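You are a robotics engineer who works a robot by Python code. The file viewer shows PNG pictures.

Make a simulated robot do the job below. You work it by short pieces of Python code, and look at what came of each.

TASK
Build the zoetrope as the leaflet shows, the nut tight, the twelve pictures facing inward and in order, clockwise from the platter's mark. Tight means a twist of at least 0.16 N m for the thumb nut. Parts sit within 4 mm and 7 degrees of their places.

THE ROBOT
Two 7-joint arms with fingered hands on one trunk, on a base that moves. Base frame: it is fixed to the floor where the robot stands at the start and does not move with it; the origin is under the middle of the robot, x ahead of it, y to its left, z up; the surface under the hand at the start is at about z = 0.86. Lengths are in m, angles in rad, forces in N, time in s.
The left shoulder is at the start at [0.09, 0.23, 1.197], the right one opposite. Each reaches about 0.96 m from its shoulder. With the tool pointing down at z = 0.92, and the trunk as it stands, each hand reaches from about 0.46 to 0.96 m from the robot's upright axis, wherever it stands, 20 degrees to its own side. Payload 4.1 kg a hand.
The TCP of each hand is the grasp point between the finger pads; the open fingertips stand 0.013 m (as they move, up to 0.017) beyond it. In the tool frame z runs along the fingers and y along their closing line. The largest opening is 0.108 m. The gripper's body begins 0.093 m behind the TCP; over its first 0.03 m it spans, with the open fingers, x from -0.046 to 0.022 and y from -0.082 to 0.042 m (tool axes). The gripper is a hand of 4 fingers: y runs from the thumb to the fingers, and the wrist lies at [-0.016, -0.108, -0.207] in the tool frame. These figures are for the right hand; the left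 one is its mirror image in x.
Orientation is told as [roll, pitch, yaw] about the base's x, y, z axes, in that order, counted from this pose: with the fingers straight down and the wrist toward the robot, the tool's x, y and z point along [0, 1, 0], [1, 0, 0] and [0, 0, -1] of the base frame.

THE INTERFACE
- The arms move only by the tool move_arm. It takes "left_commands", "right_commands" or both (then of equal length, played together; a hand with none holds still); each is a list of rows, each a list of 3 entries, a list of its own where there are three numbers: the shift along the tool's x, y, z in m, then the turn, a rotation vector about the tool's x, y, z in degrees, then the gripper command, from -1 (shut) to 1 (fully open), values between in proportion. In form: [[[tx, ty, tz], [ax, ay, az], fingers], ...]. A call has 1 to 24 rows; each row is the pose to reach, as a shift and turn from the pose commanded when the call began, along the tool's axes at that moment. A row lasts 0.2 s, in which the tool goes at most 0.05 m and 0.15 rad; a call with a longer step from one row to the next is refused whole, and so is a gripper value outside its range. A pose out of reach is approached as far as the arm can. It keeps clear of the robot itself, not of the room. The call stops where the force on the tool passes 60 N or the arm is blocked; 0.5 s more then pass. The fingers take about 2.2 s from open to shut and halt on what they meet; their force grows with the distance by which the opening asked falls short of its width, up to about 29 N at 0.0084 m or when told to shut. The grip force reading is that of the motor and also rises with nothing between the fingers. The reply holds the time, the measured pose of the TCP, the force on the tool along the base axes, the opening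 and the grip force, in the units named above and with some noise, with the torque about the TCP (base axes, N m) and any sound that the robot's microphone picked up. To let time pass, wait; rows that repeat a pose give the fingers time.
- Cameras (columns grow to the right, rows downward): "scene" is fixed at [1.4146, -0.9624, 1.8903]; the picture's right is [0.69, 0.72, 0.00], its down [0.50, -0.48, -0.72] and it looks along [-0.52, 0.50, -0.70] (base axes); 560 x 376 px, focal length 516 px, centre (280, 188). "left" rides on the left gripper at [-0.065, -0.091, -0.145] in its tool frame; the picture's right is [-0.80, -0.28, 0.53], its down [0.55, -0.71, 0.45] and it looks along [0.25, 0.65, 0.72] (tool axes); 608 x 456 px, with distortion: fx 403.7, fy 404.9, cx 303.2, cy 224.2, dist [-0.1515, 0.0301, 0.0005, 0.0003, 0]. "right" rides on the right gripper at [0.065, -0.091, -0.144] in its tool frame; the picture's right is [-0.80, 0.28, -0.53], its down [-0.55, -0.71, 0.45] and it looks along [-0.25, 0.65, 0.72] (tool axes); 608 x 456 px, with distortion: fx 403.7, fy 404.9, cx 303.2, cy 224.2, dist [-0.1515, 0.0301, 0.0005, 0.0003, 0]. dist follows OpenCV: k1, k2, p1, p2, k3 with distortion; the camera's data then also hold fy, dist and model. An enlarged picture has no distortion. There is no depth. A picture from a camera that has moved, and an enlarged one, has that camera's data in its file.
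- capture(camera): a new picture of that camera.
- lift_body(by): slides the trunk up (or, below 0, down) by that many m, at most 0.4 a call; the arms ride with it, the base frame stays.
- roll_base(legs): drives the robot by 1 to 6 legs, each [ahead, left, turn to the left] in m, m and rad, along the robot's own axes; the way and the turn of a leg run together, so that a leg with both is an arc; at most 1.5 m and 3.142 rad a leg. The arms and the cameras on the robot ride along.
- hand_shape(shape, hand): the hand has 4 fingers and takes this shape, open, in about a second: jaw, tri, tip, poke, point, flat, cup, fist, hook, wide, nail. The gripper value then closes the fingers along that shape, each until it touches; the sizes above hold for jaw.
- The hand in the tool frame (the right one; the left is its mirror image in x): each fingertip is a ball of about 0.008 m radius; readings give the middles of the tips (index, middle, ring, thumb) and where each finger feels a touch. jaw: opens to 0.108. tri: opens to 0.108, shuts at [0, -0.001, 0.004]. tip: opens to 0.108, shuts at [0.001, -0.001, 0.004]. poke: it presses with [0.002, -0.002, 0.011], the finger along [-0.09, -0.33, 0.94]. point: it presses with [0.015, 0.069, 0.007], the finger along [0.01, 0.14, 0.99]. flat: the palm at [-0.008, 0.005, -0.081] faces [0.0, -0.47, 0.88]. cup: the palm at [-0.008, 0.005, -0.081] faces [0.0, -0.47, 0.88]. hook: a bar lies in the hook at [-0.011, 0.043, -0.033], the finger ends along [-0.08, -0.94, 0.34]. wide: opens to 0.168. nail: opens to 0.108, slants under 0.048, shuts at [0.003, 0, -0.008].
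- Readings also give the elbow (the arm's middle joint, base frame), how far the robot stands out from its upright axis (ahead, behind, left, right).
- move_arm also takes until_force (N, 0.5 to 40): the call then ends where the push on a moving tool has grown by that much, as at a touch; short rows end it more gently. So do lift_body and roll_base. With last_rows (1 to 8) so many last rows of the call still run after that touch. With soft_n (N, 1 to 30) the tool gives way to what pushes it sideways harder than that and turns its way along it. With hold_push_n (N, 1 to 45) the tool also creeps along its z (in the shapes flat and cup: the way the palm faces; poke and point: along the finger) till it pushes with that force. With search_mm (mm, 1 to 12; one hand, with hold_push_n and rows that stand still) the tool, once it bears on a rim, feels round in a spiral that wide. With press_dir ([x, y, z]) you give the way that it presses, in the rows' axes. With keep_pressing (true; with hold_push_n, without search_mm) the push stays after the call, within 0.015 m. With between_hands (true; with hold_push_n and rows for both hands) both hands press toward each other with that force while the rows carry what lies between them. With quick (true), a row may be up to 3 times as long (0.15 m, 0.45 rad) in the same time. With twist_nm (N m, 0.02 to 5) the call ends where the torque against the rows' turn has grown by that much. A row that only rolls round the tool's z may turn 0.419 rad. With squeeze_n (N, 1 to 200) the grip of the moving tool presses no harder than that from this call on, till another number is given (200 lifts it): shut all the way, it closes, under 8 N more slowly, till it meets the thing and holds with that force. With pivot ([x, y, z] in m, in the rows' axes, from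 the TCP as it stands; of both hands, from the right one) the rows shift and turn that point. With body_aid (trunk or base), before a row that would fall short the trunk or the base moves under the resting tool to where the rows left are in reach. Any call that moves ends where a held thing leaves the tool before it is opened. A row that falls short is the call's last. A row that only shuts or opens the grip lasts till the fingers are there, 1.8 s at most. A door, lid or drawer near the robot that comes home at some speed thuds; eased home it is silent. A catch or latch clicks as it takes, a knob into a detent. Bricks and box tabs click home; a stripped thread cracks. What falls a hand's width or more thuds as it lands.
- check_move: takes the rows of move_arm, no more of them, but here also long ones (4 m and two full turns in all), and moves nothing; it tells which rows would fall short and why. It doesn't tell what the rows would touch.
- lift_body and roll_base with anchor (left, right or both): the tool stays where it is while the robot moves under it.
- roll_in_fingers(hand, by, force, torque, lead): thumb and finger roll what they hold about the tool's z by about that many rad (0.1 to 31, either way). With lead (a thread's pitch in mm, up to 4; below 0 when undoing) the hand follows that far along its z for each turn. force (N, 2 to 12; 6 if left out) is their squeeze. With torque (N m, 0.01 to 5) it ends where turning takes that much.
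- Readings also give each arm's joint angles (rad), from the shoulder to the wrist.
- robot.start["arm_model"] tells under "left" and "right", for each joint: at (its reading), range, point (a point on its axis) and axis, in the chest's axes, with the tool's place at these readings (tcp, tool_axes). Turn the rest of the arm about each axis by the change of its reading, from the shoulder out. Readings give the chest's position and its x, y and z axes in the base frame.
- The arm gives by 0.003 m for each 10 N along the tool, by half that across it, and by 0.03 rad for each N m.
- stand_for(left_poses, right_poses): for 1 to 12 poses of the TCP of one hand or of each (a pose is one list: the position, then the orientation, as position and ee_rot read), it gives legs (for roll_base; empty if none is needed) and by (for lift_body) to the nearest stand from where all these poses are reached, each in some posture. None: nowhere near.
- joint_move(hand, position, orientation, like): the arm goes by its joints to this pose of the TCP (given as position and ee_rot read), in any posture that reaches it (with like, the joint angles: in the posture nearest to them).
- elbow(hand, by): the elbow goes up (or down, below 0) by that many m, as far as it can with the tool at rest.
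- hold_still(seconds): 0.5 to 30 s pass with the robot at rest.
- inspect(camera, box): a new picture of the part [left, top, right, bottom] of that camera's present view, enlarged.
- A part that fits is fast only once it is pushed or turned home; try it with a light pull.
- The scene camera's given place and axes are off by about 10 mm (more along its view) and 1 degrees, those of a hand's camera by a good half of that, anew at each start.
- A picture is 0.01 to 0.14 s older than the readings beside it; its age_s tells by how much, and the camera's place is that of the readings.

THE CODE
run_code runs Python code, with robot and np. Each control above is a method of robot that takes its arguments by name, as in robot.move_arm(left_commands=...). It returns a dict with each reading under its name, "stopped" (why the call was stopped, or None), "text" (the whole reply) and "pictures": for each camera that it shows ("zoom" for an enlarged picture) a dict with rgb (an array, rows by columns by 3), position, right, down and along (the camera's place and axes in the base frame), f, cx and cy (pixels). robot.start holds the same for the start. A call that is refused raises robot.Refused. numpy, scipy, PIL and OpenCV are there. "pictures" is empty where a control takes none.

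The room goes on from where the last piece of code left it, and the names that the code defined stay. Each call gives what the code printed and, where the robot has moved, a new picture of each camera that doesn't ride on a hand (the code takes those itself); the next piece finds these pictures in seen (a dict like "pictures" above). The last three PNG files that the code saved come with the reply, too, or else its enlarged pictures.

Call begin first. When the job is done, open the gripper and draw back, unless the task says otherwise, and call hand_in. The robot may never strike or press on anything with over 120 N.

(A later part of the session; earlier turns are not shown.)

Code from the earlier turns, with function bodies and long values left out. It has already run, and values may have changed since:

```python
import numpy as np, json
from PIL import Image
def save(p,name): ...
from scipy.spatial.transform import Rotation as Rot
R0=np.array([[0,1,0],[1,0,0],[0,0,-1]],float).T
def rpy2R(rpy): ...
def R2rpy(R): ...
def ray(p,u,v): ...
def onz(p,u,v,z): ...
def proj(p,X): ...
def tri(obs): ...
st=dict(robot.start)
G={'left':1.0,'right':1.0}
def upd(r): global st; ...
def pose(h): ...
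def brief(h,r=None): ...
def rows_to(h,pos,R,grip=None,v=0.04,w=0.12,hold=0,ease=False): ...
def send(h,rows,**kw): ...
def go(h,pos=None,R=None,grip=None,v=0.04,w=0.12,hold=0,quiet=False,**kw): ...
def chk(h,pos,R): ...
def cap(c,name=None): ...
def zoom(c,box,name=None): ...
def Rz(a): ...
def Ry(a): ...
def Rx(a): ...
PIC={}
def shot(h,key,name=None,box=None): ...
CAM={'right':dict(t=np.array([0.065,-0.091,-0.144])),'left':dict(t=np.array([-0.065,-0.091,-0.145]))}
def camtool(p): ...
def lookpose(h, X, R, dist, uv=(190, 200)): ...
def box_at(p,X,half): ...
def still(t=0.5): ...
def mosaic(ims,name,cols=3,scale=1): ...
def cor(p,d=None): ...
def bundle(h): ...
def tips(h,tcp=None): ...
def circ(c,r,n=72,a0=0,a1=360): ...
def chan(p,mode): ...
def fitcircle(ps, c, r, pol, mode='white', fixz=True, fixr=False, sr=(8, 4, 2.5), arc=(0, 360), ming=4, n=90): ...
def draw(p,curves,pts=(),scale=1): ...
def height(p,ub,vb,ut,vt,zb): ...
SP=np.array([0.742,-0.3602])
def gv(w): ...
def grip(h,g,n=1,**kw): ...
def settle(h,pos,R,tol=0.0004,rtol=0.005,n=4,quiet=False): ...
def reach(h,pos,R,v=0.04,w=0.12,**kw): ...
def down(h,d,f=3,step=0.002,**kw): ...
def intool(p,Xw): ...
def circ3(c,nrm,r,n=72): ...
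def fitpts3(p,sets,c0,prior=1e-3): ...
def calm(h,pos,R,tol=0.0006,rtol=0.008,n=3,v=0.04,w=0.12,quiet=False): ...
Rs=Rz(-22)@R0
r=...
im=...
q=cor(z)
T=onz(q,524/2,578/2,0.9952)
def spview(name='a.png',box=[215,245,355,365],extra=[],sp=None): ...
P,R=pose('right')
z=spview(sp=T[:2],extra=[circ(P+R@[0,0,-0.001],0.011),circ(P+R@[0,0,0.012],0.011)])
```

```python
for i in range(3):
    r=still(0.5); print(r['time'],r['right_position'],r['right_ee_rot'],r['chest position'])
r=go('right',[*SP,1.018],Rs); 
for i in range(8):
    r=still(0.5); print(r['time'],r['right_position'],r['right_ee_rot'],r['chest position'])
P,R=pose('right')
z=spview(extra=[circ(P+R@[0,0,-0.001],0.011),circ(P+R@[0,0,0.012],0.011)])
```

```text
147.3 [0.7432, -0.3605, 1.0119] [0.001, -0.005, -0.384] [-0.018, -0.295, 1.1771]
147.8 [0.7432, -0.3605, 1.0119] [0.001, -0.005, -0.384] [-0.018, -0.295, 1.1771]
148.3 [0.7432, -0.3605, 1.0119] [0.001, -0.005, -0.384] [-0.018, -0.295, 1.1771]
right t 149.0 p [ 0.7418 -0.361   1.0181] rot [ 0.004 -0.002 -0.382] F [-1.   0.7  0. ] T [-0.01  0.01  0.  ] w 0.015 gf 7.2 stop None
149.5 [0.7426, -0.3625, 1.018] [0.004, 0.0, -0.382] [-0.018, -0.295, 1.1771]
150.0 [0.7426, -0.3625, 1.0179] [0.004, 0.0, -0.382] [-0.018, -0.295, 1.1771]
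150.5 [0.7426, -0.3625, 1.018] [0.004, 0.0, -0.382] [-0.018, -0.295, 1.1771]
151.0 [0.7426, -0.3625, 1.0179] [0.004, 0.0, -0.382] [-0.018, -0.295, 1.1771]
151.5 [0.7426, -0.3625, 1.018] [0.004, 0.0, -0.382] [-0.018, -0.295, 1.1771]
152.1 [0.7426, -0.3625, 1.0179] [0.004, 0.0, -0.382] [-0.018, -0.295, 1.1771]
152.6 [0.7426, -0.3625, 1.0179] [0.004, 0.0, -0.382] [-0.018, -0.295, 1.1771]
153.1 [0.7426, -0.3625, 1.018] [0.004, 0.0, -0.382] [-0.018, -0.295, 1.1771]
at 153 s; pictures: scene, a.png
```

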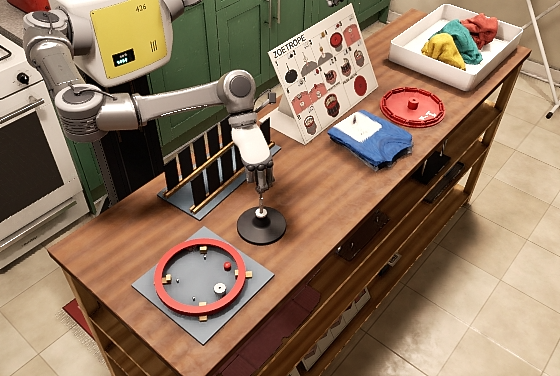

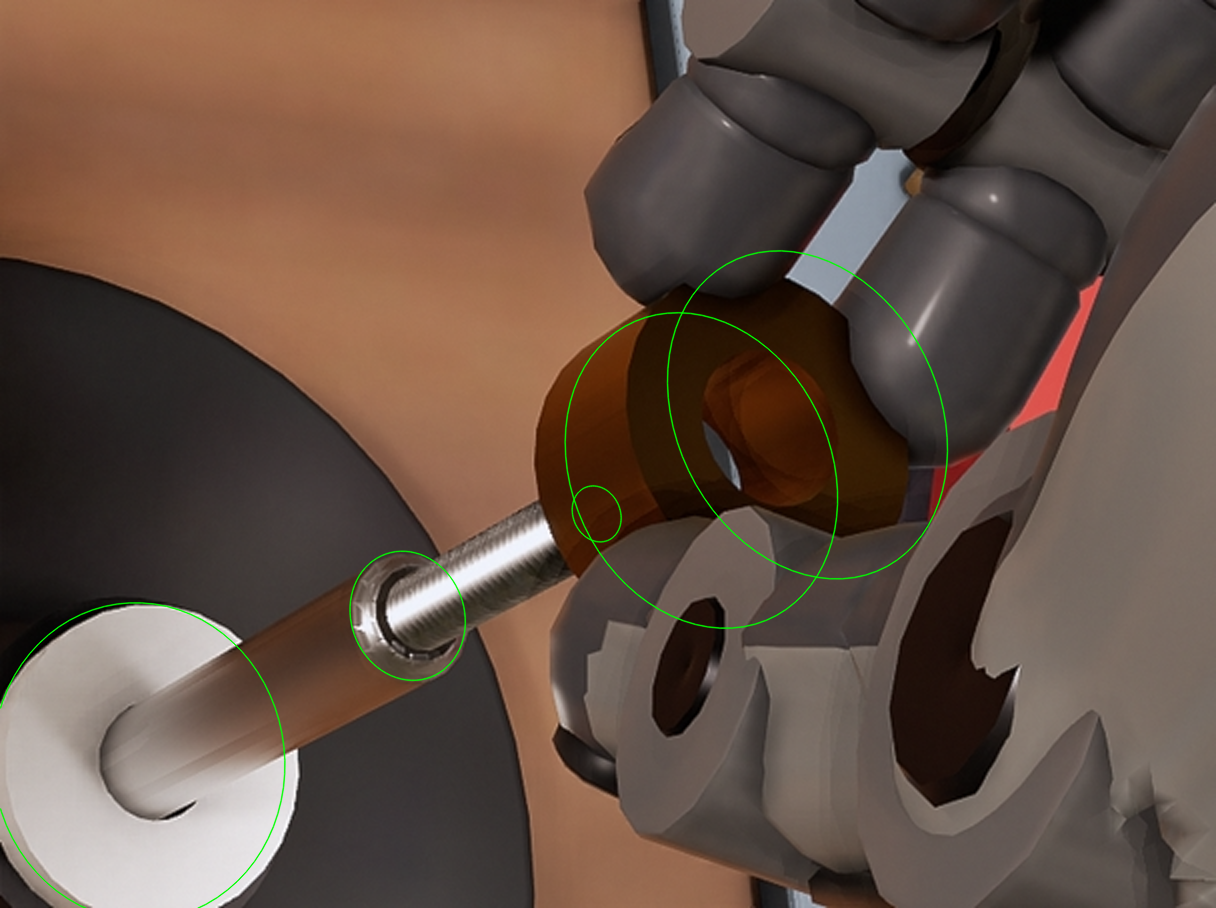

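```python
for k,p in PIC.items():
    if k.endswith('z'): continue
    t,Rc=camtool(p); print(k,(t*1000).round(1),(Rot.from_matrix(Rc@CAM['right']['R'].T).as_rotvec()*1000).round(1),p['tcp'][0])
```

```text
t1 [  66.6  -91.2 -144.3] [0. 0. 0.] [ 0.6479 -0.6714  1.0191]
t1a [  66.6  -91.2 -144.3] [0. 0. 0.] [ 0.6479 -0.6714  1.0191]
t1b [  66.6  -91.2 -144.3] [0. 0. 0.] [ 0.6479 -0.6714  1.0191]
t1c [  66.6  -91.2 -144.3] [0. 0. 0.] [ 0.6479 -0.6714  1.0191]
c0 [  64.4  -89.9 -142.9] [-1.2  0.5 -0.4] [ 0.6735 -0.6569  0.9933]
c1 [  66.2  -89.3 -143.9] [ 0.7  0.6 -1.6] [ 0.7368 -0.7254  1.0167]
c2 [  66.4  -91.3 -144.2] [ 0.  -0.4 -0.2] [ 0.7878 -0.742   1.005 ]
c5 [  64.1  -91.3 -144. ] [ 1.2  1.1 -1.1] [ 0.7587 -0.6927  1.014 ]
c4 [  64.6  -92.1 -144.2] [ 0.5  0.3 -0.1] [ 0.7215 -0.6536  1.0224]
c6 [  65.9  -90.9 -144.7] [ 2.9  1.1 -1.2] [ 0.6842 -0.618   1.0215]
c3 [  65.5  -91.8 -144.5] [ 0.9 -0.  -1.4] [ 0.6237 -0.569   1.018 ]
c7 [  65.4  -90.8 -144.3] [0.9 1.  1.7] [ 0.7585 -0.6376  1.0288]
tmp [  65.8  -90.5 -143.3] [ 5.1  1.4 -0.4] [ 0.7423 -0.6284  0.8821]
s0 [  66.1  -90.5 -142.5] [1.7 1.8 1.1] [ 0.6915 -0.3507  1.03  ]
s1 [  64.6  -90.2 -144.8] [ 1.5 -0.9  0.9] [ 0.7691 -0.3779  1.0224]
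s2 [  65.7  -91.6 -144.8] [-0.2 -0.   0.8] [ 0.6175 -0.2695  1.0714]
s3 [  66.1  -91.2 -144. ] [2.6 0.4 0.7] [ 0.7321 -0.3279  1.0576]
s4 [  65.1  -90.4 -143.8] [ 2.4  1.2 -1. ] [ 0.7491 -0.4396  1.0458]
s5 [  66.3  -91.7 -144.7] [ 2.   0.7 -0.8] [ 0.771  -0.4765  1.0329]
s6 [  66.1  -90.7 -143.7] [2.8 1.1 0.5] [ 0.6868 -0.4537  1.041 ]
s7 [  65.2  -91.4 -146. ] [ 0.9 -1.2  1.2] [ 0.6422 -0.3845  1.0348]
w1near [  65.   -89.8 -145.8] [ 0.4  0.9 -1.5] [ 0.7625 -0.5745  0.9149]
held [  66.7  -91.3 -143.7] [ 1.6 -1.6  2.5] [ 0.7426 -0.3625  1.018 ]
spnear [  66.8  -90.9 -145. ] [ 4.9 -0.1 -1.4] [ 0.742  -0.6279  0.9137]
at 153 s; pictures: none, as the robot has not moved
```

```python
ts=[camtool(p) for k,p in PIC.items() if not k.endswith('z') and not k.startswith('t1') and p['hand']=='right']
CAM['right']['t']=np.mean([t for t,_ in ts],0); CAM['right']['R']=Rot.from_matrix([r for _,r in ts]).mean().as_matrix(); print(CAM['right'])
def camtcp(p):
    h=p['hand']; Rc=np.stack([p['right'],p['down'],p['along']],1); R=Rc@CAM[h]['R'].T
    return np.array(p['position'])-R@CAM[h]['t'],R
def rblend(Ra,Rb,k): return Ra@Rot.from_rotvec(k*Rot.from_matrix(Ra.T@Rb).as_rotvec()).as_matrix()
CMD={h:pose(h) for h in ('left','right')}
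def sync(h,k=1.0):
    P,R=CMD[h]; Pm,Rm=pose(h); CMD[h]=(P+k*(Pm-P),rblend(R,Rm,k))
def rows_to(h,pos,R,grip=None,v=0.04,w=0.12,hold=0):
    p0,Rc=CMD[h]
    pos=p0 if pos is None else np.array(pos,float); R=Rc if R is None else R
    d=Rc.T@(pos-p0); rv=Rot.from_matrix(Rc.T@R).as_rotvec()
    n=max(1,int(np.ceil(np.linalg.norm(d)/v)),int(np.ceil(np.linalg.norm(rv)/w)))
    g=G[h] if grip is None else grip
    rows=[[list(map(float,d*i/n)),list(map(float,np.degrees(rv)*i/n)),float(g)] for i in range(1,n+1)]
    return rows+[rows[-1]]*hold
def after(h,rows,r,kw):
    P,R=CMD[h]; G[h]=rows[-1][2]
    P2=P+R@np.array(rows[-1][0],float); R2=R@Rot.from_rotvec(np.radians(rows[-1][1])).as_matrix()
    Pm,Rm=pose(h)
    if r['stopped'] and 'as much as was asked' in r['stopped'] and np.linalg.norm(P2-P)>1e-4 and np.linalg.norm(rows[-1][1])<1e-3:
        u=(P2-P)/np.linalg.norm(P2-P); CMD[h]=(P+u*((Pm-P)@u),R)
    elif 'hold_push_n' in kw and 'search_mm' not in kw and not r['stopped']:
        u=R2[:,2]; CMD[h]=(P2+u*((Pm-P2)@u),R2)
    elif r['stopped'] or any(k in kw for k in ('search_mm','soft_n','pivot')) or 'short' in r['text']:
        CMD[h]=(Pm,Rm)
    else: CMD[h]=(P2,R2)
def send(h,rows,**kw):
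    r=upd(robot.move_arm(**{h+'_commands':rows},**kw)); after(h,rows,r,kw)
    extra=[l for l in r['text'].split('\n') if not any(l.startswith(s) for s in ('time','left_','right_','trunk','robot x','stands','chest','left joints','right joints'))]
    if extra: print('  >>',' | '.join(extra))
    return r
def brief(h,r=None):
    r=r or st
    print(h[0],'t',r['time'],'p',np.array(r[h+'_position']),'d',((np.array(r[h+'_position'])-CMD[h][0])*1000).round(1),'rot',np.array(r[h+'_ee_rot']),'F',np.array(r[h+'_contact_force']),'T',np.array(r[h+'_torque']),'w',r[h+'_gripper_width'],'gf',r[h+'_gripper_force'])
def go(h,pos=None,R=None,grip=None,v=0.04,w=0.12,hold=0,quiet=False,**kw):
    p0,Rc=CMD[h]
    pos=p0 if pos is None else np.array(pos,float); R=Rc if R is None else R
    for it in range(8):
        rows=rows_to(h,pos,R,grip,v,w,hold)
        r=send(h,rows[:24],**kw)
        if len(rows)<=24 or r['stopped']: break
    if not quiet: brief(h)
    return r
def calm(h,pos,R=None,v=0.04,w=0.12,k=0.35,quiet=False):
    r=go(h,pos,R,v=v,w=w,hold=2,quiet=True)
    if not r['stopped']:
        still(0.5)
        if not quiet: brief(h)
        sync(h,k)
    return r
def rel(h,d,v=0.01,**kw): return go(h,CMD[h][0]+np.array(d,float),None,v=v,**kw)
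def down(h,d,f=3,step=0.002,**kw):
    return go(h,CMD[h][0]-[0,0,d],None,v=step,until_force=f,**kw)
def shot(h,key='tmp',name=None,box=None):
    r=robot.capture(camera=h) if box is None else robot.inspect(camera=h,box=[int(round(b)) for b in box])
    p=r['pictures'][h if box is None else 'zoom']
    p['hand']=h; p['tcp']=pose(h); p['cmd']=CMD[h]; PIC[key]=p
    if 'R' in CAM[h]: p['ctcp']=camtcp(p)
    if name: save(p,name)
    return p
Pc,Rc=camtcp(z); print(Pc,R2rpy(Rc),pose('right')[0])
q=cor(z); c=onz(q,771/2,430/2,Pc[2]+0.001); print('spacer',c,Rc.T@(c-Pc),'shoulder',onz(q,408/2,614/2,0.9662))
CMD['right']=((Pc+pose('right')[0])/2,rblend(Rc,pose('right')[1],0.5))
```

```text
{'t': array([ 0.0656, -0.0909, -0.1442]), 'R': array([[-0.7981, -0.5491, -0.2482],
       [ 0.2834, -0.7055,  0.6496],
       [-0.5318,  0.4481,  0.7186]])}
[ 0.7422 -0.3617  1.0176] [ 0.002   0.     -0.3846] [ 0.7426 -0.3625  1.018 ]
spacer [ 0.7409 -0.3596  1.0186] [ 0.0015 -0.002  -0.001 ] shoulder [ 0.7421 -0.3603  0.9662]
at 153 s; pictures: none, as the robot has not moved
```

```python
rel('right',[0.001,-0.0008,-0.006],hold=2)
r=down('right',0.028,2.0,0.003)
still(); z=spview()
r=down('right',0.020,2.5,0.001)
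z=spview('b.png',[190,235,360,375])
```

```text
r t 154.2 p [ 0.7436 -0.3632  1.0127] d [ 0.2 -0.3  0.9] rot [ 0.004  0.    -0.382] F [ 0.6 -0.8 -0.2] T [-0.06 -0.01  0.  ] w 0.0141 gf 7.3
  >> stopped in row 5 (right hand): the force on the tool changed by as much as was asked; the commanded pose now lies on the row's line, as far along as the tool got
r t 155.7 p [ 0.7433 -0.3641  1.0035] d [-0.1 -1.2 -0. ] rot [ 0.004  0.    -0.382] F [ 0.8  2.3 -1.4] T [0.01 0.02 0.01] w 0.0143 gf 6.4
r t 160.8 p [ 0.7436 -0.3625  0.9842] d [0.2 0.4 0.7] rot [ 0.004  0.    -0.382] F [0.6 1.  0.5] T [-0.01 -0.03 -0.01] w 0.0145 gf 7.5
at 161 s; pictures: scene, a.png, b.png
```

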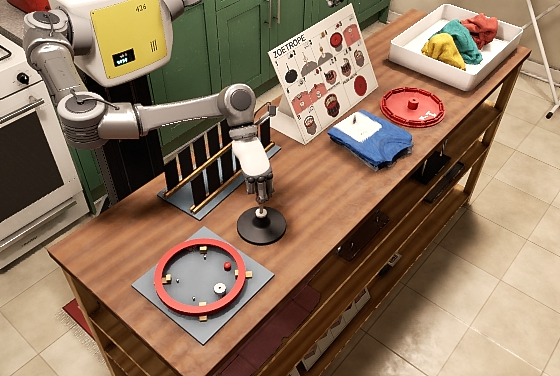

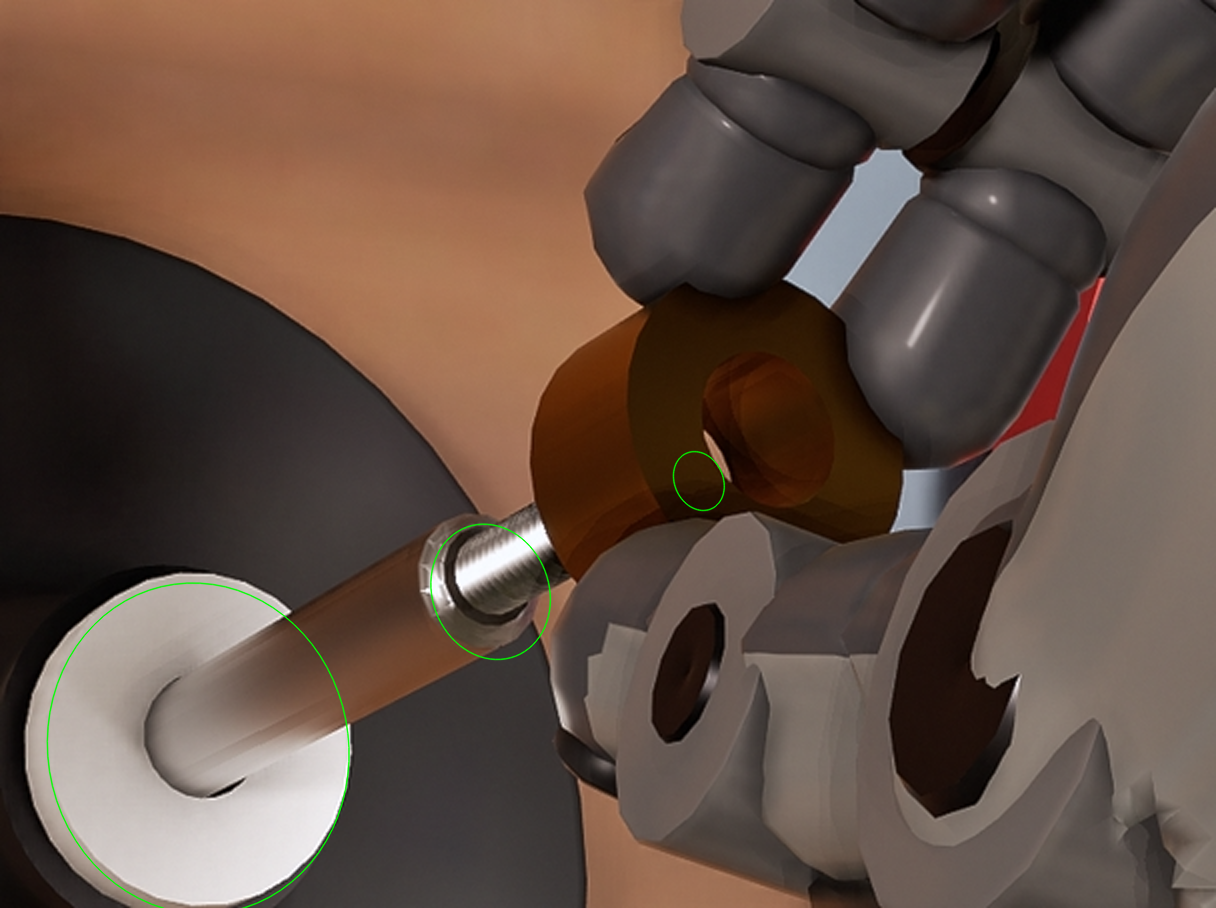

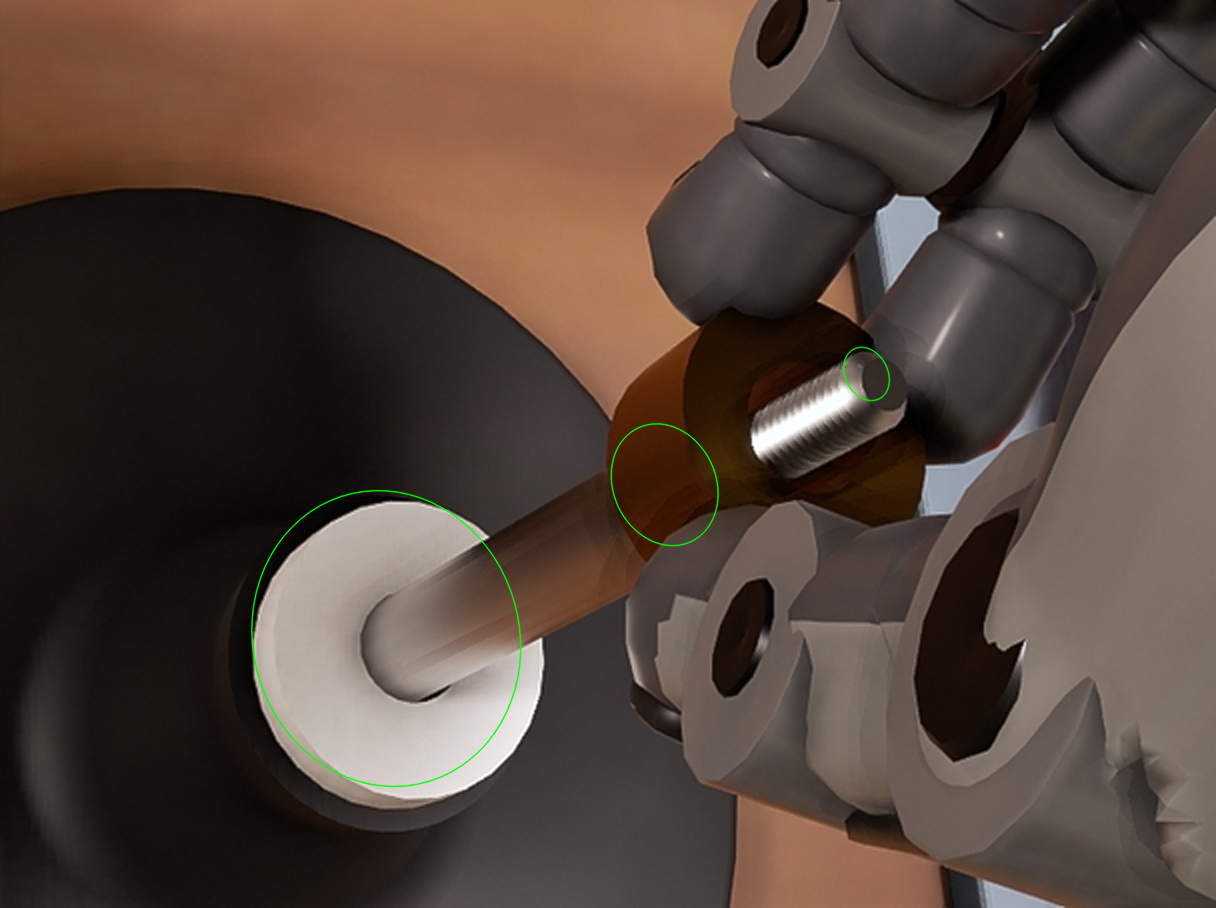

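```python
rel('right',[0.0003,0.0012,0],hold=3)
r=down('right',0.022,3,0.001)
still(); brief('right'); z=spview('b.png',[190,235,380,375])
```

```text
r t 162.1 p [ 0.7448 -0.3625  0.983 ] d [ 1.1 -0.8 -0.5] rot [ 0.004  0.    -0.382] F [-0.9  0.3 -0.7] T [-0.06  0.01  0.  ] w 0.0139 gf 6.9
  >> stopped in row 6 (right hand): the force on the tool changed by as much as was asked; the commanded pose now lies on the row's line, as far along as the tool got
r t 163.8 p [ 0.7457 -0.3625  0.9811] d [ 2.  -0.8 -0. ] rot [ 0.004  0.    -0.382] F [-1.   0.1  0.2] T [0.01 0.   0.03] w 0.0141 gf 8.3
r t 164.3 p [ 0.7456 -0.3625  0.9813] d [ 1.9 -0.8  0.2] rot [ 0.004  0.    -0.382] F [-0.1  0.5  0.1] T [-0.02 -0.01 -0.03] w 0.0135 gf 7.1
at 164 s; pictures: scene, b.png
```

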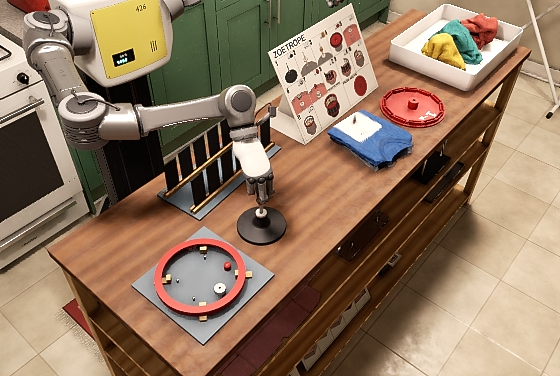

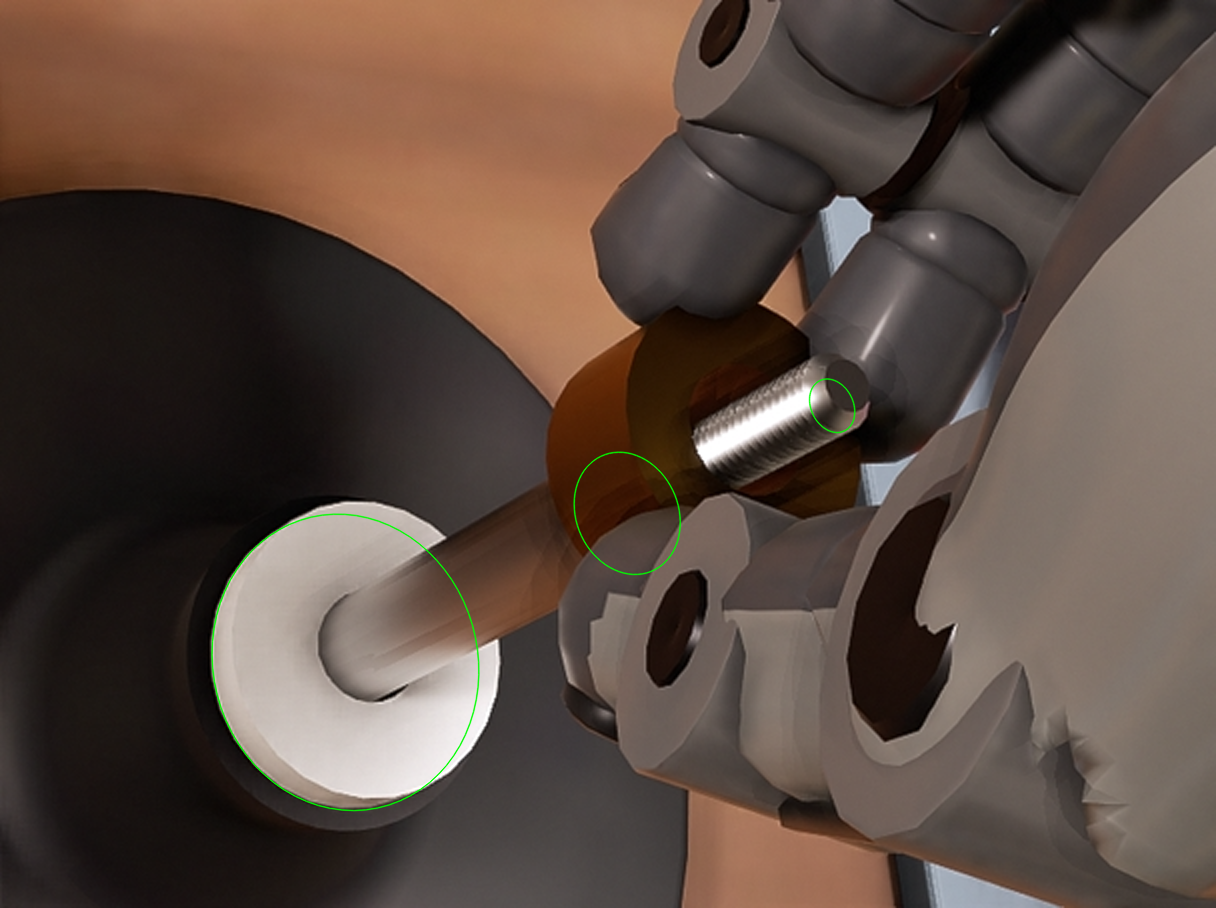

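```python
def wiggle(h,r0,r1,push,n=24,turns=2,c=(0,0),**kw):
    R=CMD[h][1]; rows=[]
    for i in range(1,n+1):
        a=2*np.pi*turns*i/(n-2); rr=r0+(r1-r0)*i/(n-2)
        d=np.array([c[0]+rr*np.cos(a),c[1]+rr*np.sin(a),0]) if i<=n-2 else np.array([c[0],c[1],0])
        rows.append([list(map(float,R.T@d)),[0,0,0],G[h]])
    r=send(h,rows,hold_push_n=push,**kw); brief(h); return r
r=wiggle('right',0.0005,0.0015,2.5,c=(-0.0008,0))
z=spview('b.png',[190,235,380,375])
```

```text
r t 169.6 p [ 0.7429 -0.362   0.9708] d [-0.  -0.3 -0. ] rot [ 0.004  0.    -0.382] F [-0.3  2.1  0.4] T [-0.01 -0.01 -0.02] w 0.0131 gf 10.1
at 170 s; pictures: scene, b.png
```

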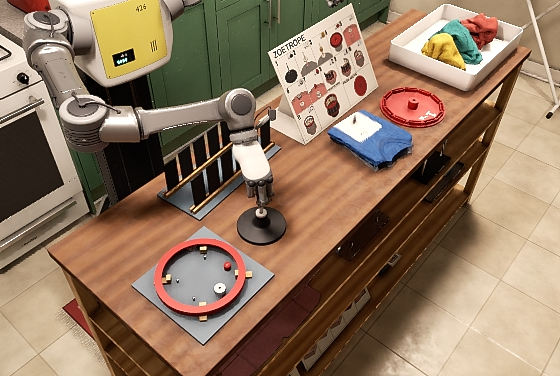

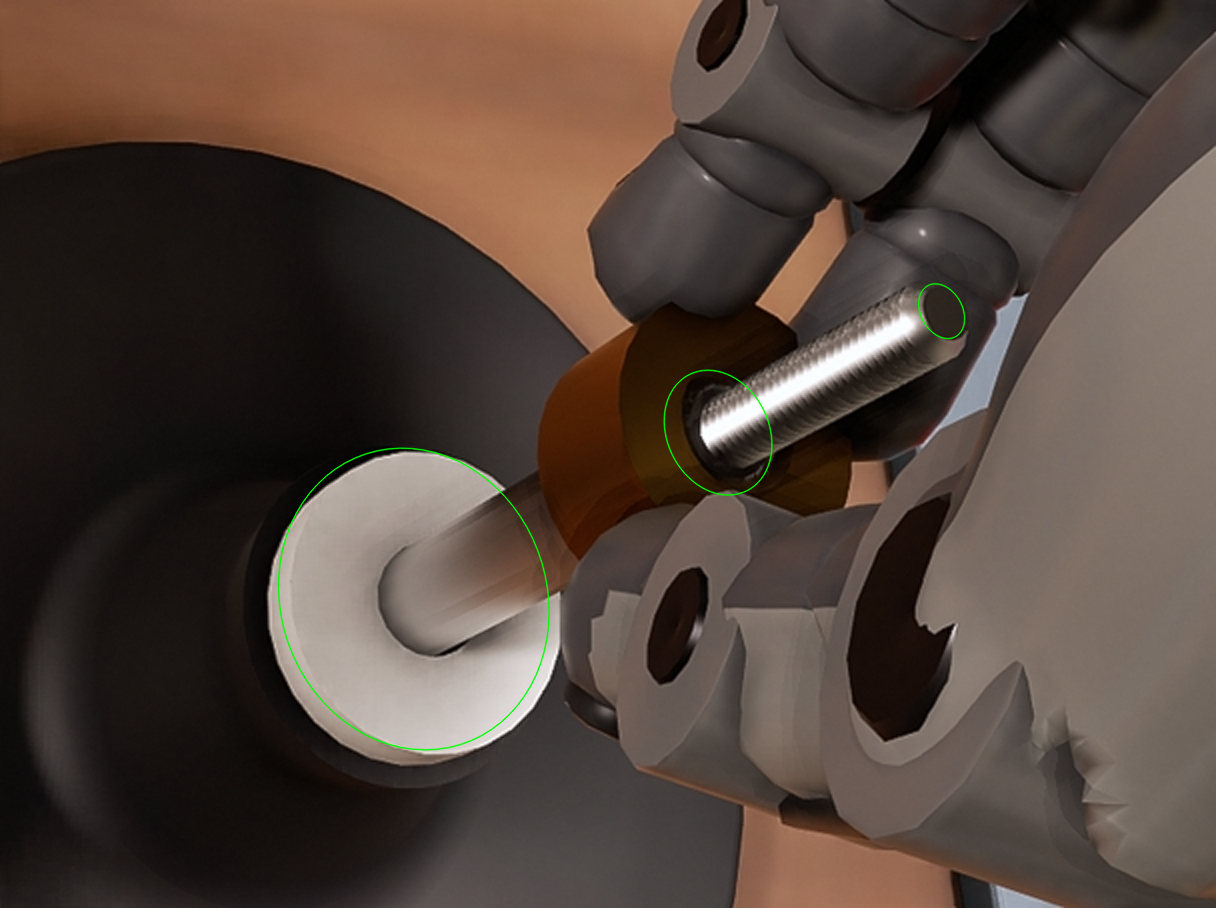

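```python
rel('right',[0,0.0008,0],hold=2)
r=down('right',0.034,4,0.003)
r=grip('right',gv(0.04),3); brief('right')
rel('right',[0,0,0.10],v=0.02,hold=2); still()
z=spview('b.png',[100,235,380,445])
zoom('scene',[225,175,300,250],'a.png')
```

```text
r t 170.7 p [ 0.7429 -0.3621  0.9706] d [-0.  -1.2 -0.2] rot [ 0.004  0.    -0.382] F [-0.7  2.7 -0.2] T [ 0.    0.02 -0.03] w 0.0145 gf 9.7
r t 173.6 p [ 0.7427 -0.3612  0.9365] d [-0.2 -0.3 -0.3] rot [ 0.004  0.    -0.382] F [-0.4  1.1  0.2] T [-0.01  0.    0.01] w 0.0123 gf 7.3
r t 175.3 p [ 0.7428 -0.3615  0.9364] d [-0.1 -0.6 -0.4] rot [ 0.004  0.    -0.382] F [-0.3 -0.8  1.1] T [ 0.03 -0.01 -0.03] w 0.0415 gf 0.1
r t 176.8 p [ 0.7438 -0.3619  1.035 ] d [ 0.9 -1.  -1.8] rot [ 0.004  0.    -0.382] F [ 1.1 -0.1  0. ] T [ 0.   -0.03  0.02] w 0.0415 gf 0.1
at 177 s; pictures: scene, b.png, a.png
```

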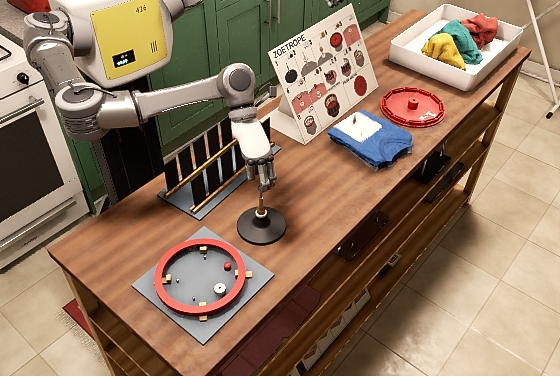

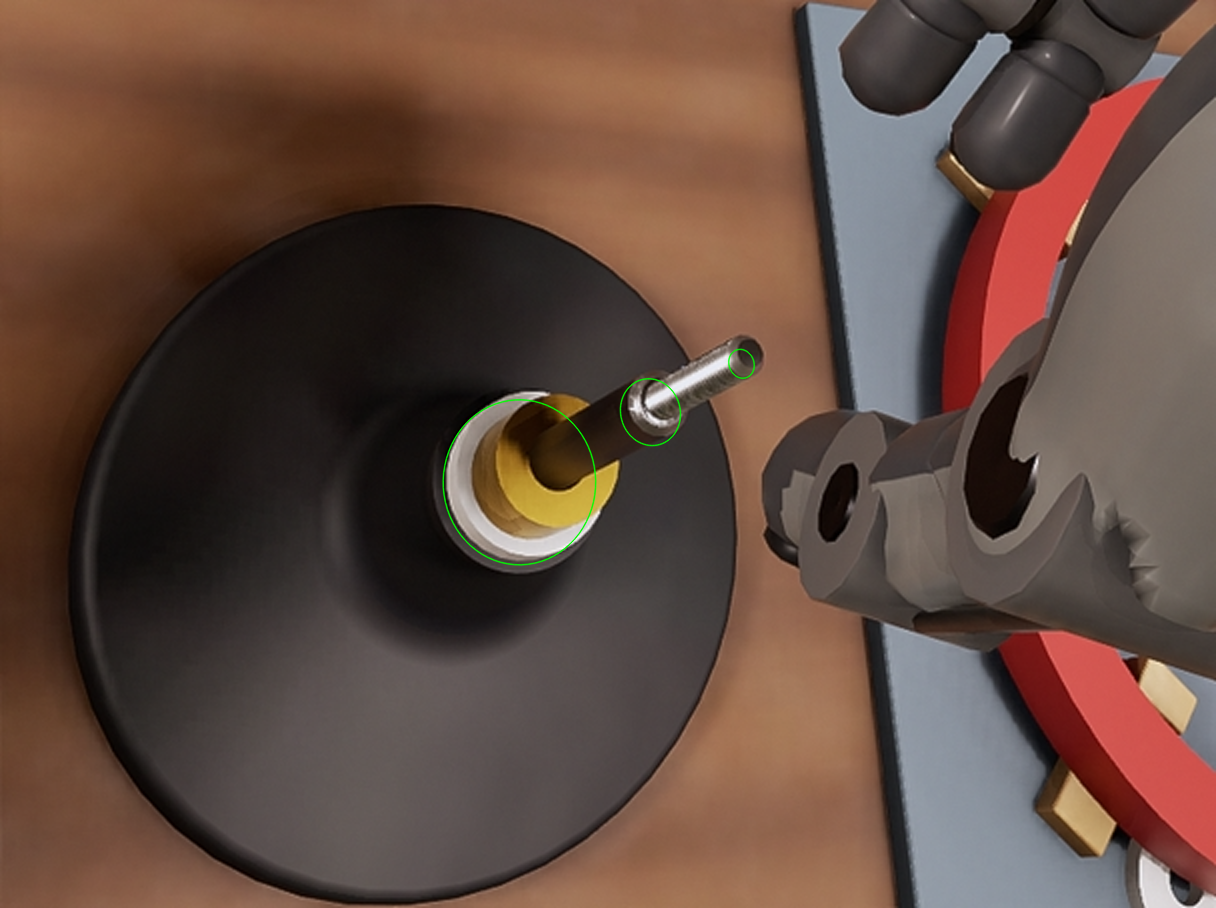

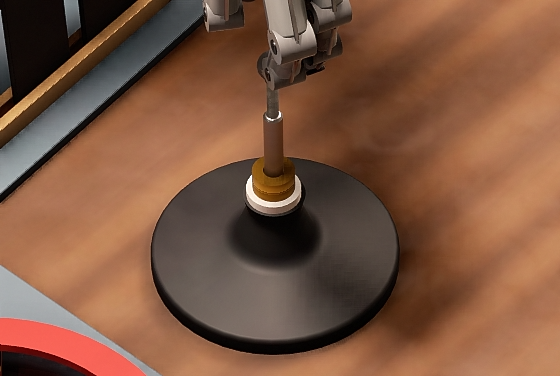

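```python
q=cor(PIC['t1a'])
print('block',onz(q,111,160,0.880),onz(q,130,222,0.880))
q=cor(PIC['c0']); print('tray edge',onz(q,0,268,0.869),onz(q,270,381,0.869))
q=cor(PIC['c5']); print('tray corner',onz(q,1271-1216,46,0.869),onz(q,1360-1216,332,0.869))
RC=np.array([0.7733,-0.5812]); uo=np.array([-0.919,0.394,0])
Rw=Rot.from_rotvec(np.radians(8)*np.cross([0,0,1],uo)).as_matrix()@Rz(67)@R0; print(Rw)
print(chk('right',[0.668,-0.536,0.875],Rw)['text'])
go('right',[0.72,-0.52,1.05],Rz(10)@R0)
calm('right',[0.668,-0.54,1.0],Rw)
r=upd(robot.hand_shape(shape='nail',hand='right')); G['right']=1
r=grip('right',-1,3,squeeze_n=5); brief('right'); print(r['right_fingertips'])
calm('right',[0.668,-0.537,0.92],Rw,v=0.02)
z=shot('right','tmp','a.png',[170,220,410,420])
```

```text
block [ 0.6889 -0.5021  0.88  ] [ 0.6784 -0.5146  0.88  ]
tray edge [ 0.647  -0.5116  0.869 ] [ 0.6759 -0.7087  0.869 ]
tray corner [ 0.6448 -0.4747  0.869 ] [ 0.6754 -0.7096  0.869 ]
[[-0.9116  0.3908  0.1279]
 [ 0.3869  0.9205 -0.0548]
 [-0.1392 -0.0005 -0.9903]]
every row is in reach
right fingertips at the last pose, as now bent (base frame): [[0.67, -0.507, 0.869], [0.688, -0.515, 0.872], [0.682, -0.55, 0.937], [0.659, -0.564, 0.872]]
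r t 179.5 p [ 0.7193 -0.5237  1.0473] d [-0.7 -3.7 -2.7] rot [0.004 0.    0.173] F [-0.1 -0.7 -0.6] T [0.01 0.   0.04] w 0.0415 gf 0.0
r t 182.3 p [ 0.6687 -0.5398  1.0011] d [0.7 0.2 1.1] rot [-0.138 -0.002  1.171] F [0.2 0.2 0.4] T [ 0.01 -0.02  0.01] w 0.0415 gf 0.0
r t 187.9 p [ 0.6687 -0.5397  1.0012] d [0.5 0.2 0.8] rot [-0.138 -0.002  1.171] F [-0.7 -0.1 -0.1] T [0.02 0.03 0.02] w 0.0 gf 5.0
[[0.0037, 0.0041, -0.0071], [-0.01, -0.0046, -0.0551], [-0.027, -0.0075, -0.0627], [0.0019, -0.0073, -0.0091]]
r t 190.3 p [ 0.669  -0.5351  0.9194] d [ 1.   1.9 -0.6] rot [-0.138 -0.002  1.171] F [0.2 0.1 0.5] T [ 0.03 -0.02  0.  ] w 0.0 gf 4.7
at 190 s; pictures: scene, a.png
```

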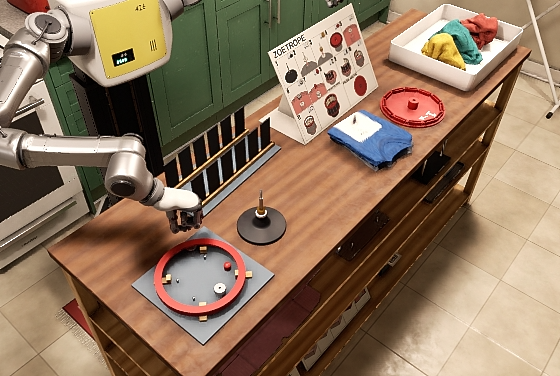

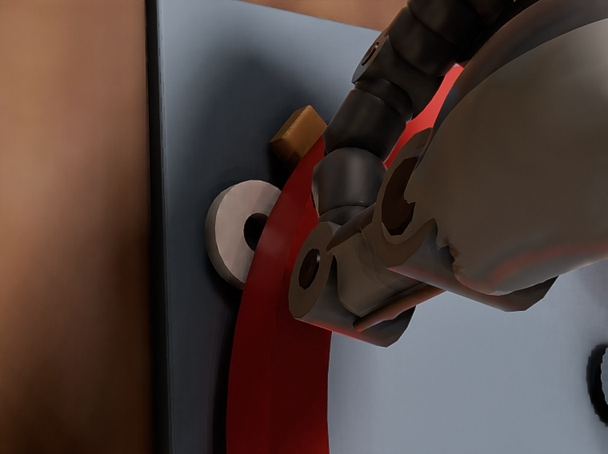

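```python
c=np.array([0.6662,-0.5353,0.8743]); P0=c-Rw@np.array([0.0028,-0.0012,0])
calm('right',P0+[0,0,0.022],Rw,v=0.01)
r=down('right',0.026,2,0.002); print(r.get('right_touch'))
z1=shot('right','tmp',None,[200,220,400,400])
if r['stopped'] and CMD['right'][0][2]<0.878:
    r=rel('right',[-0.011,0.013,0],v=0.0015,hold=2,hold_push_n=2.5); print(r.get('right_touch'))
z2=shot('right','tmp',None,[200,220,400,400])
mosaic([z1,z2],'a.png',2)
```

```text
r t 191.8 p [ 0.6682 -0.5355  0.8958] d [-1.  -0.2 -0.9] rot [-0.138 -0.002  1.171] F [0.2 0.4 0.1] T [-0.02 -0.01  0.01] w 0.0 gf 5.4
  >> stopped in row 13 (right hand): the force on the tool changed by as much as was asked; the commanded pose now lies on the row's line, as far along as the tool got
r t 195.1 p [ 0.6687 -0.5352  0.8749] d [-0.2  0.2  0. ] rot [-0.138 -0.002  1.171] F [ 0.7 -0.3 -0.1] T [0.03 0.04 0.01] w 0.0 gf 4.9
None
r t 198.0 p [ 0.659  -0.5236  0.869 ] d [ 0.4 -0.9  0.1] rot [-0.138 -0.002  1.171] F [-0.2 -0.3  3.5] T [0.03 0.04 0.01] w 0.0 gf 5.1
None
at 198 s; pictures: scene, a.png
```

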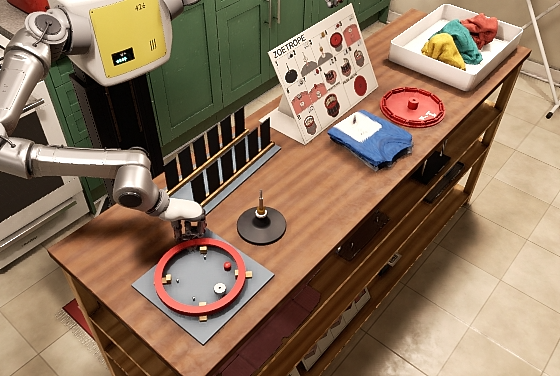

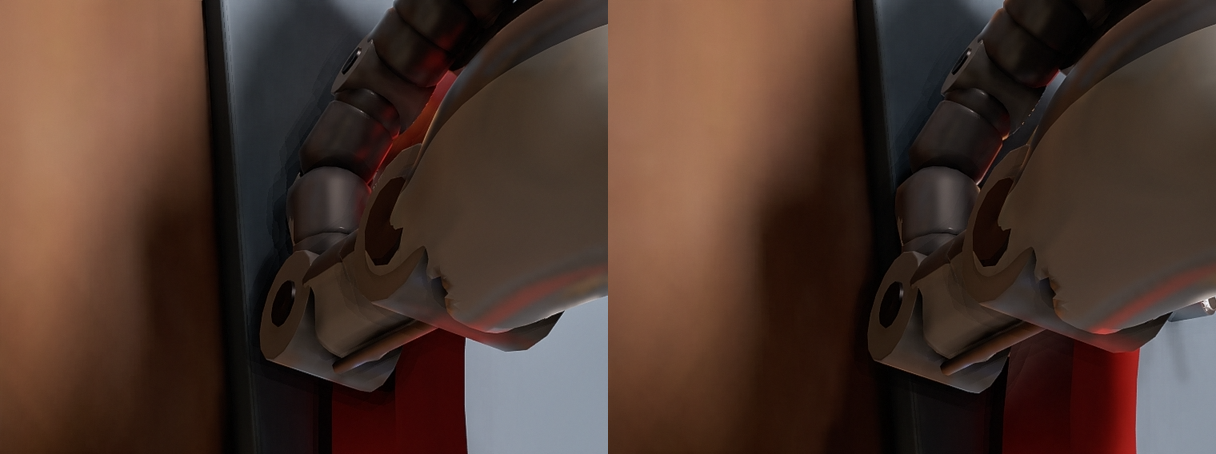

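```python
rel('right',[0,0,0.05],v=0.01,hold=2); still()
z=shot('right','tmp','a.png',[170,220,410,420])
f=fitcircle([z],[0.676,-0.5395,0.8743],0.014,1,'white',sr=(20,10,3),ming=2); print(f)
```

```text
r t 199.5 p [ 0.6601 -0.5218  0.9171] d [ 1.5  0.9 -1.8] rot [-0.138 -0.002  1.171] F [0.9 0.6 0.1] T [-0.01  0.02 -0.01] w 0.0 gf 5.3
(array([ 0.6784, -0.536 ,  0.8743,  0.014 ]), (49, 0.049))
at 200 s; pictures: scene, a.png
```

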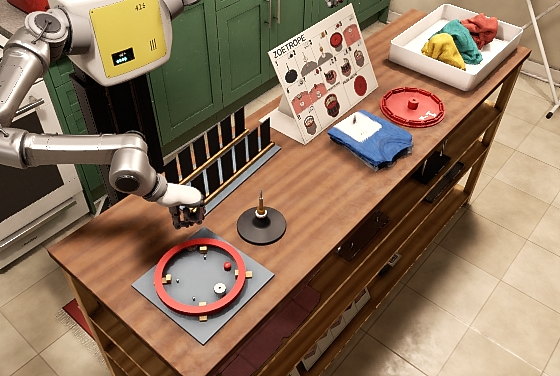

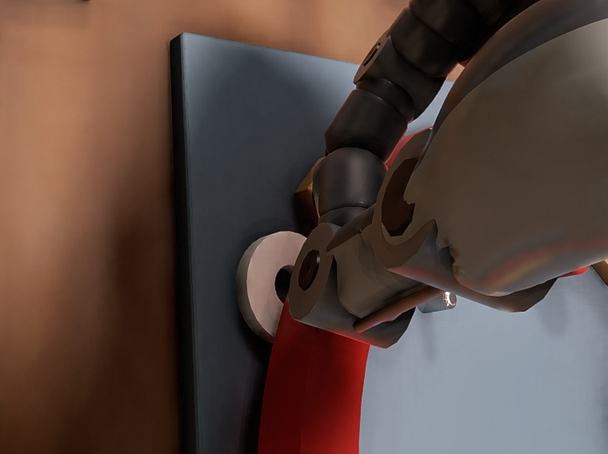

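```python
W2=f[0][:3].copy()
rel('right',[0,0,0.03],v=0.02)
r=upd(robot.hand_shape(shape='poke',hand='right')); G['right']=1; print(r['right_fingertips'])
r=grip('right',1,2,squeeze_n=200); print(r['right_fingertips'])
uo=np.array([*(W2[:2]-RC),0]); print(np.linalg.norm(uo)); uo/=np.linalg.norm(uo)
tipv=np.array(r['right_fingertips'][0])
c=np.array([*RC,0.8743+0.008])+uo*0.1145; P0=c-Rw@tipv; print(c,P0)
calm('right',P0+[0,0,0.028],Rw,v=0.01)
z=shot('right','tmp',None,[170,220,410,420])
f=fitcircle([z],W2,0.014,1,'white',sr=(10,6,3),ming=2); print(f)
Image.fromarray(draw(z,[circ(f[0][:3],0.014),circ([*RC,0.8924],0.106,200)],[tips('right')[0],c-[0,0,0.008]],2)).save('a.png')
```

```text
r t 201.0 p [ 0.658  -0.5232  0.9478] d [-0.6 -0.5 -1.1] rot [-0.138 -0.002  1.171] F [ 0.6  0.1 -0.2] T [ 0.01 -0.01 -0.04] w 0.0 gf 5.1
[[0.0023, 0.0037, 0.0042], [-0.0092, -0.0037, -0.0495], [-0.0265, -0.0071, -0.0537], [0.006, -0.0015, -0.0423]]
[[0.0016, 0.0002, 0.0027], [-0.0097, -0.0037, -0.051], [-0.0266, -0.0081, -0.059], [0.0067, -0.003, -0.0436]]
0.10515774165806627
[ 0.6699 -0.532   0.8823] [ 0.671  -0.5326  0.8852]
r t 205.0 p [ 0.6717 -0.534   0.9123] d [ 0.7 -1.4 -0.9] rot [-0.138 -0.002  1.171] F [-0.2 -0.8  1.2] T [-0.01 -0.02  0.  ] w 0.0 gf 0.1
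(array([ 0.6783, -0.5374,  0.8743,  0.014 ]), (45, 0.043))
at 205 s; pictures: scene, a.png
```

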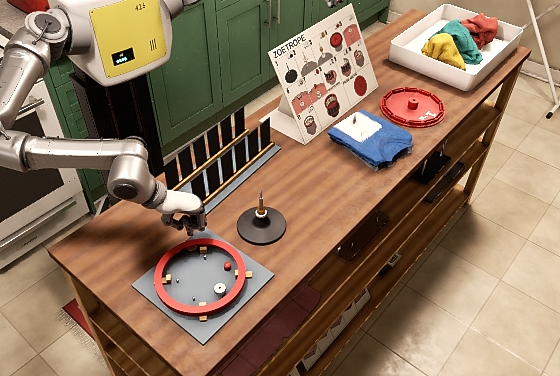

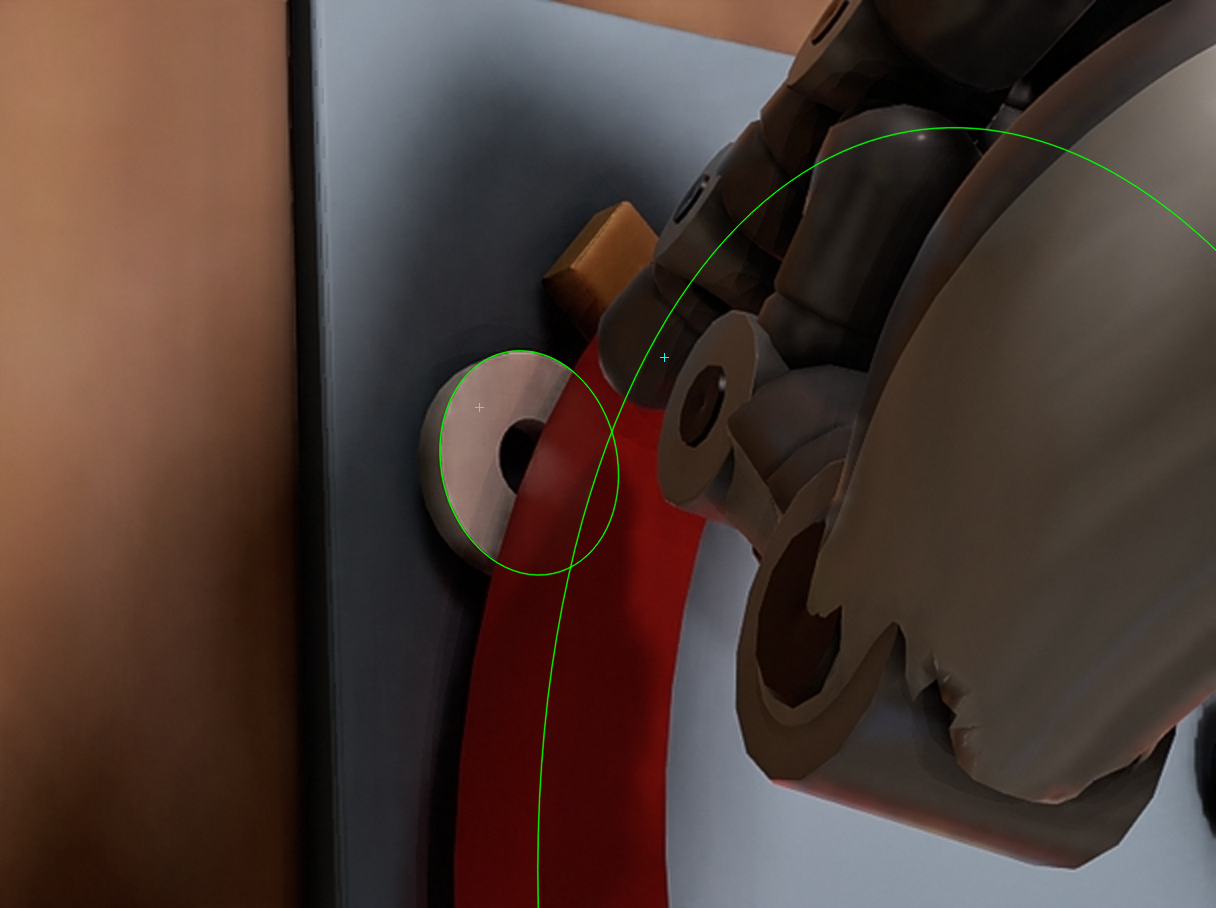

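```python
rel('right',[0.0004,-0.001,0])
r=down('right',0.032,2,0.002); print(r.get('right_touch'))
r=go('right',None,None,hold=5,hold_push_n=3); print(r.get('right_touch'))
z1=shot('right','tmp',None,[200,220,400,400])
if 0.882<CMD['right'][0][2]<0.888:
    r=rel('right',[-0.009,0.007,0],v=0.001,hold=2,hold_push_n=3); print(r.get('right_touch'))
z2=shot('right','tmp',None,[200,220,400,400])
mosaic([z1,z2],'a.png',2)
```

```text
r t 205.5 p [ 0.6711 -0.5347  0.9121] d [-0.5 -0.6 -0.8] rot [-0.138 -0.002  1.171] F [ 0.1  0.1 -0.1] T [-0.05  0.    0.  ] w 0.0 gf 0.1
  >> stopped in row 16 (right hand): the force on the tool changed by as much as was asked; the commanded pose now lies on the row's line, as far along as the tool got
r t 209.1 p [ 0.6718 -0.5363  0.8858] d [ 0.2 -2.2 -0. ] rot [-0.138 -0.002  1.171] F [-0.8  0.2  2.9] T [-0.02  0.01 -0.03] w 0.0 gf 0.1
[[0.0049, 0.0064, 0.0124], None, None, None]
r t 210.9 p [ 0.6712 -0.5358  0.8857] d [-0.4 -1.7  0. ] rot [-0.138 -0.004  1.171] F [ 0.4 -1.4  4.5] T [-0.01  0.01  0.  ] w 0.0 gf 0.0
[[0.005, 0.004, 0.0121], None, None, None]
r t 214.2 p [ 0.6629 -0.5301  0.8827] d [-0.1 -2.8  0.1] rot [-0.138 -0.002  1.171] F [-0.4 -0.2 -0.5] T [-0.05  0.01  0.  ] w 0.0 gf 0.1
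None
at 214 s; pictures: scene, a.png
```

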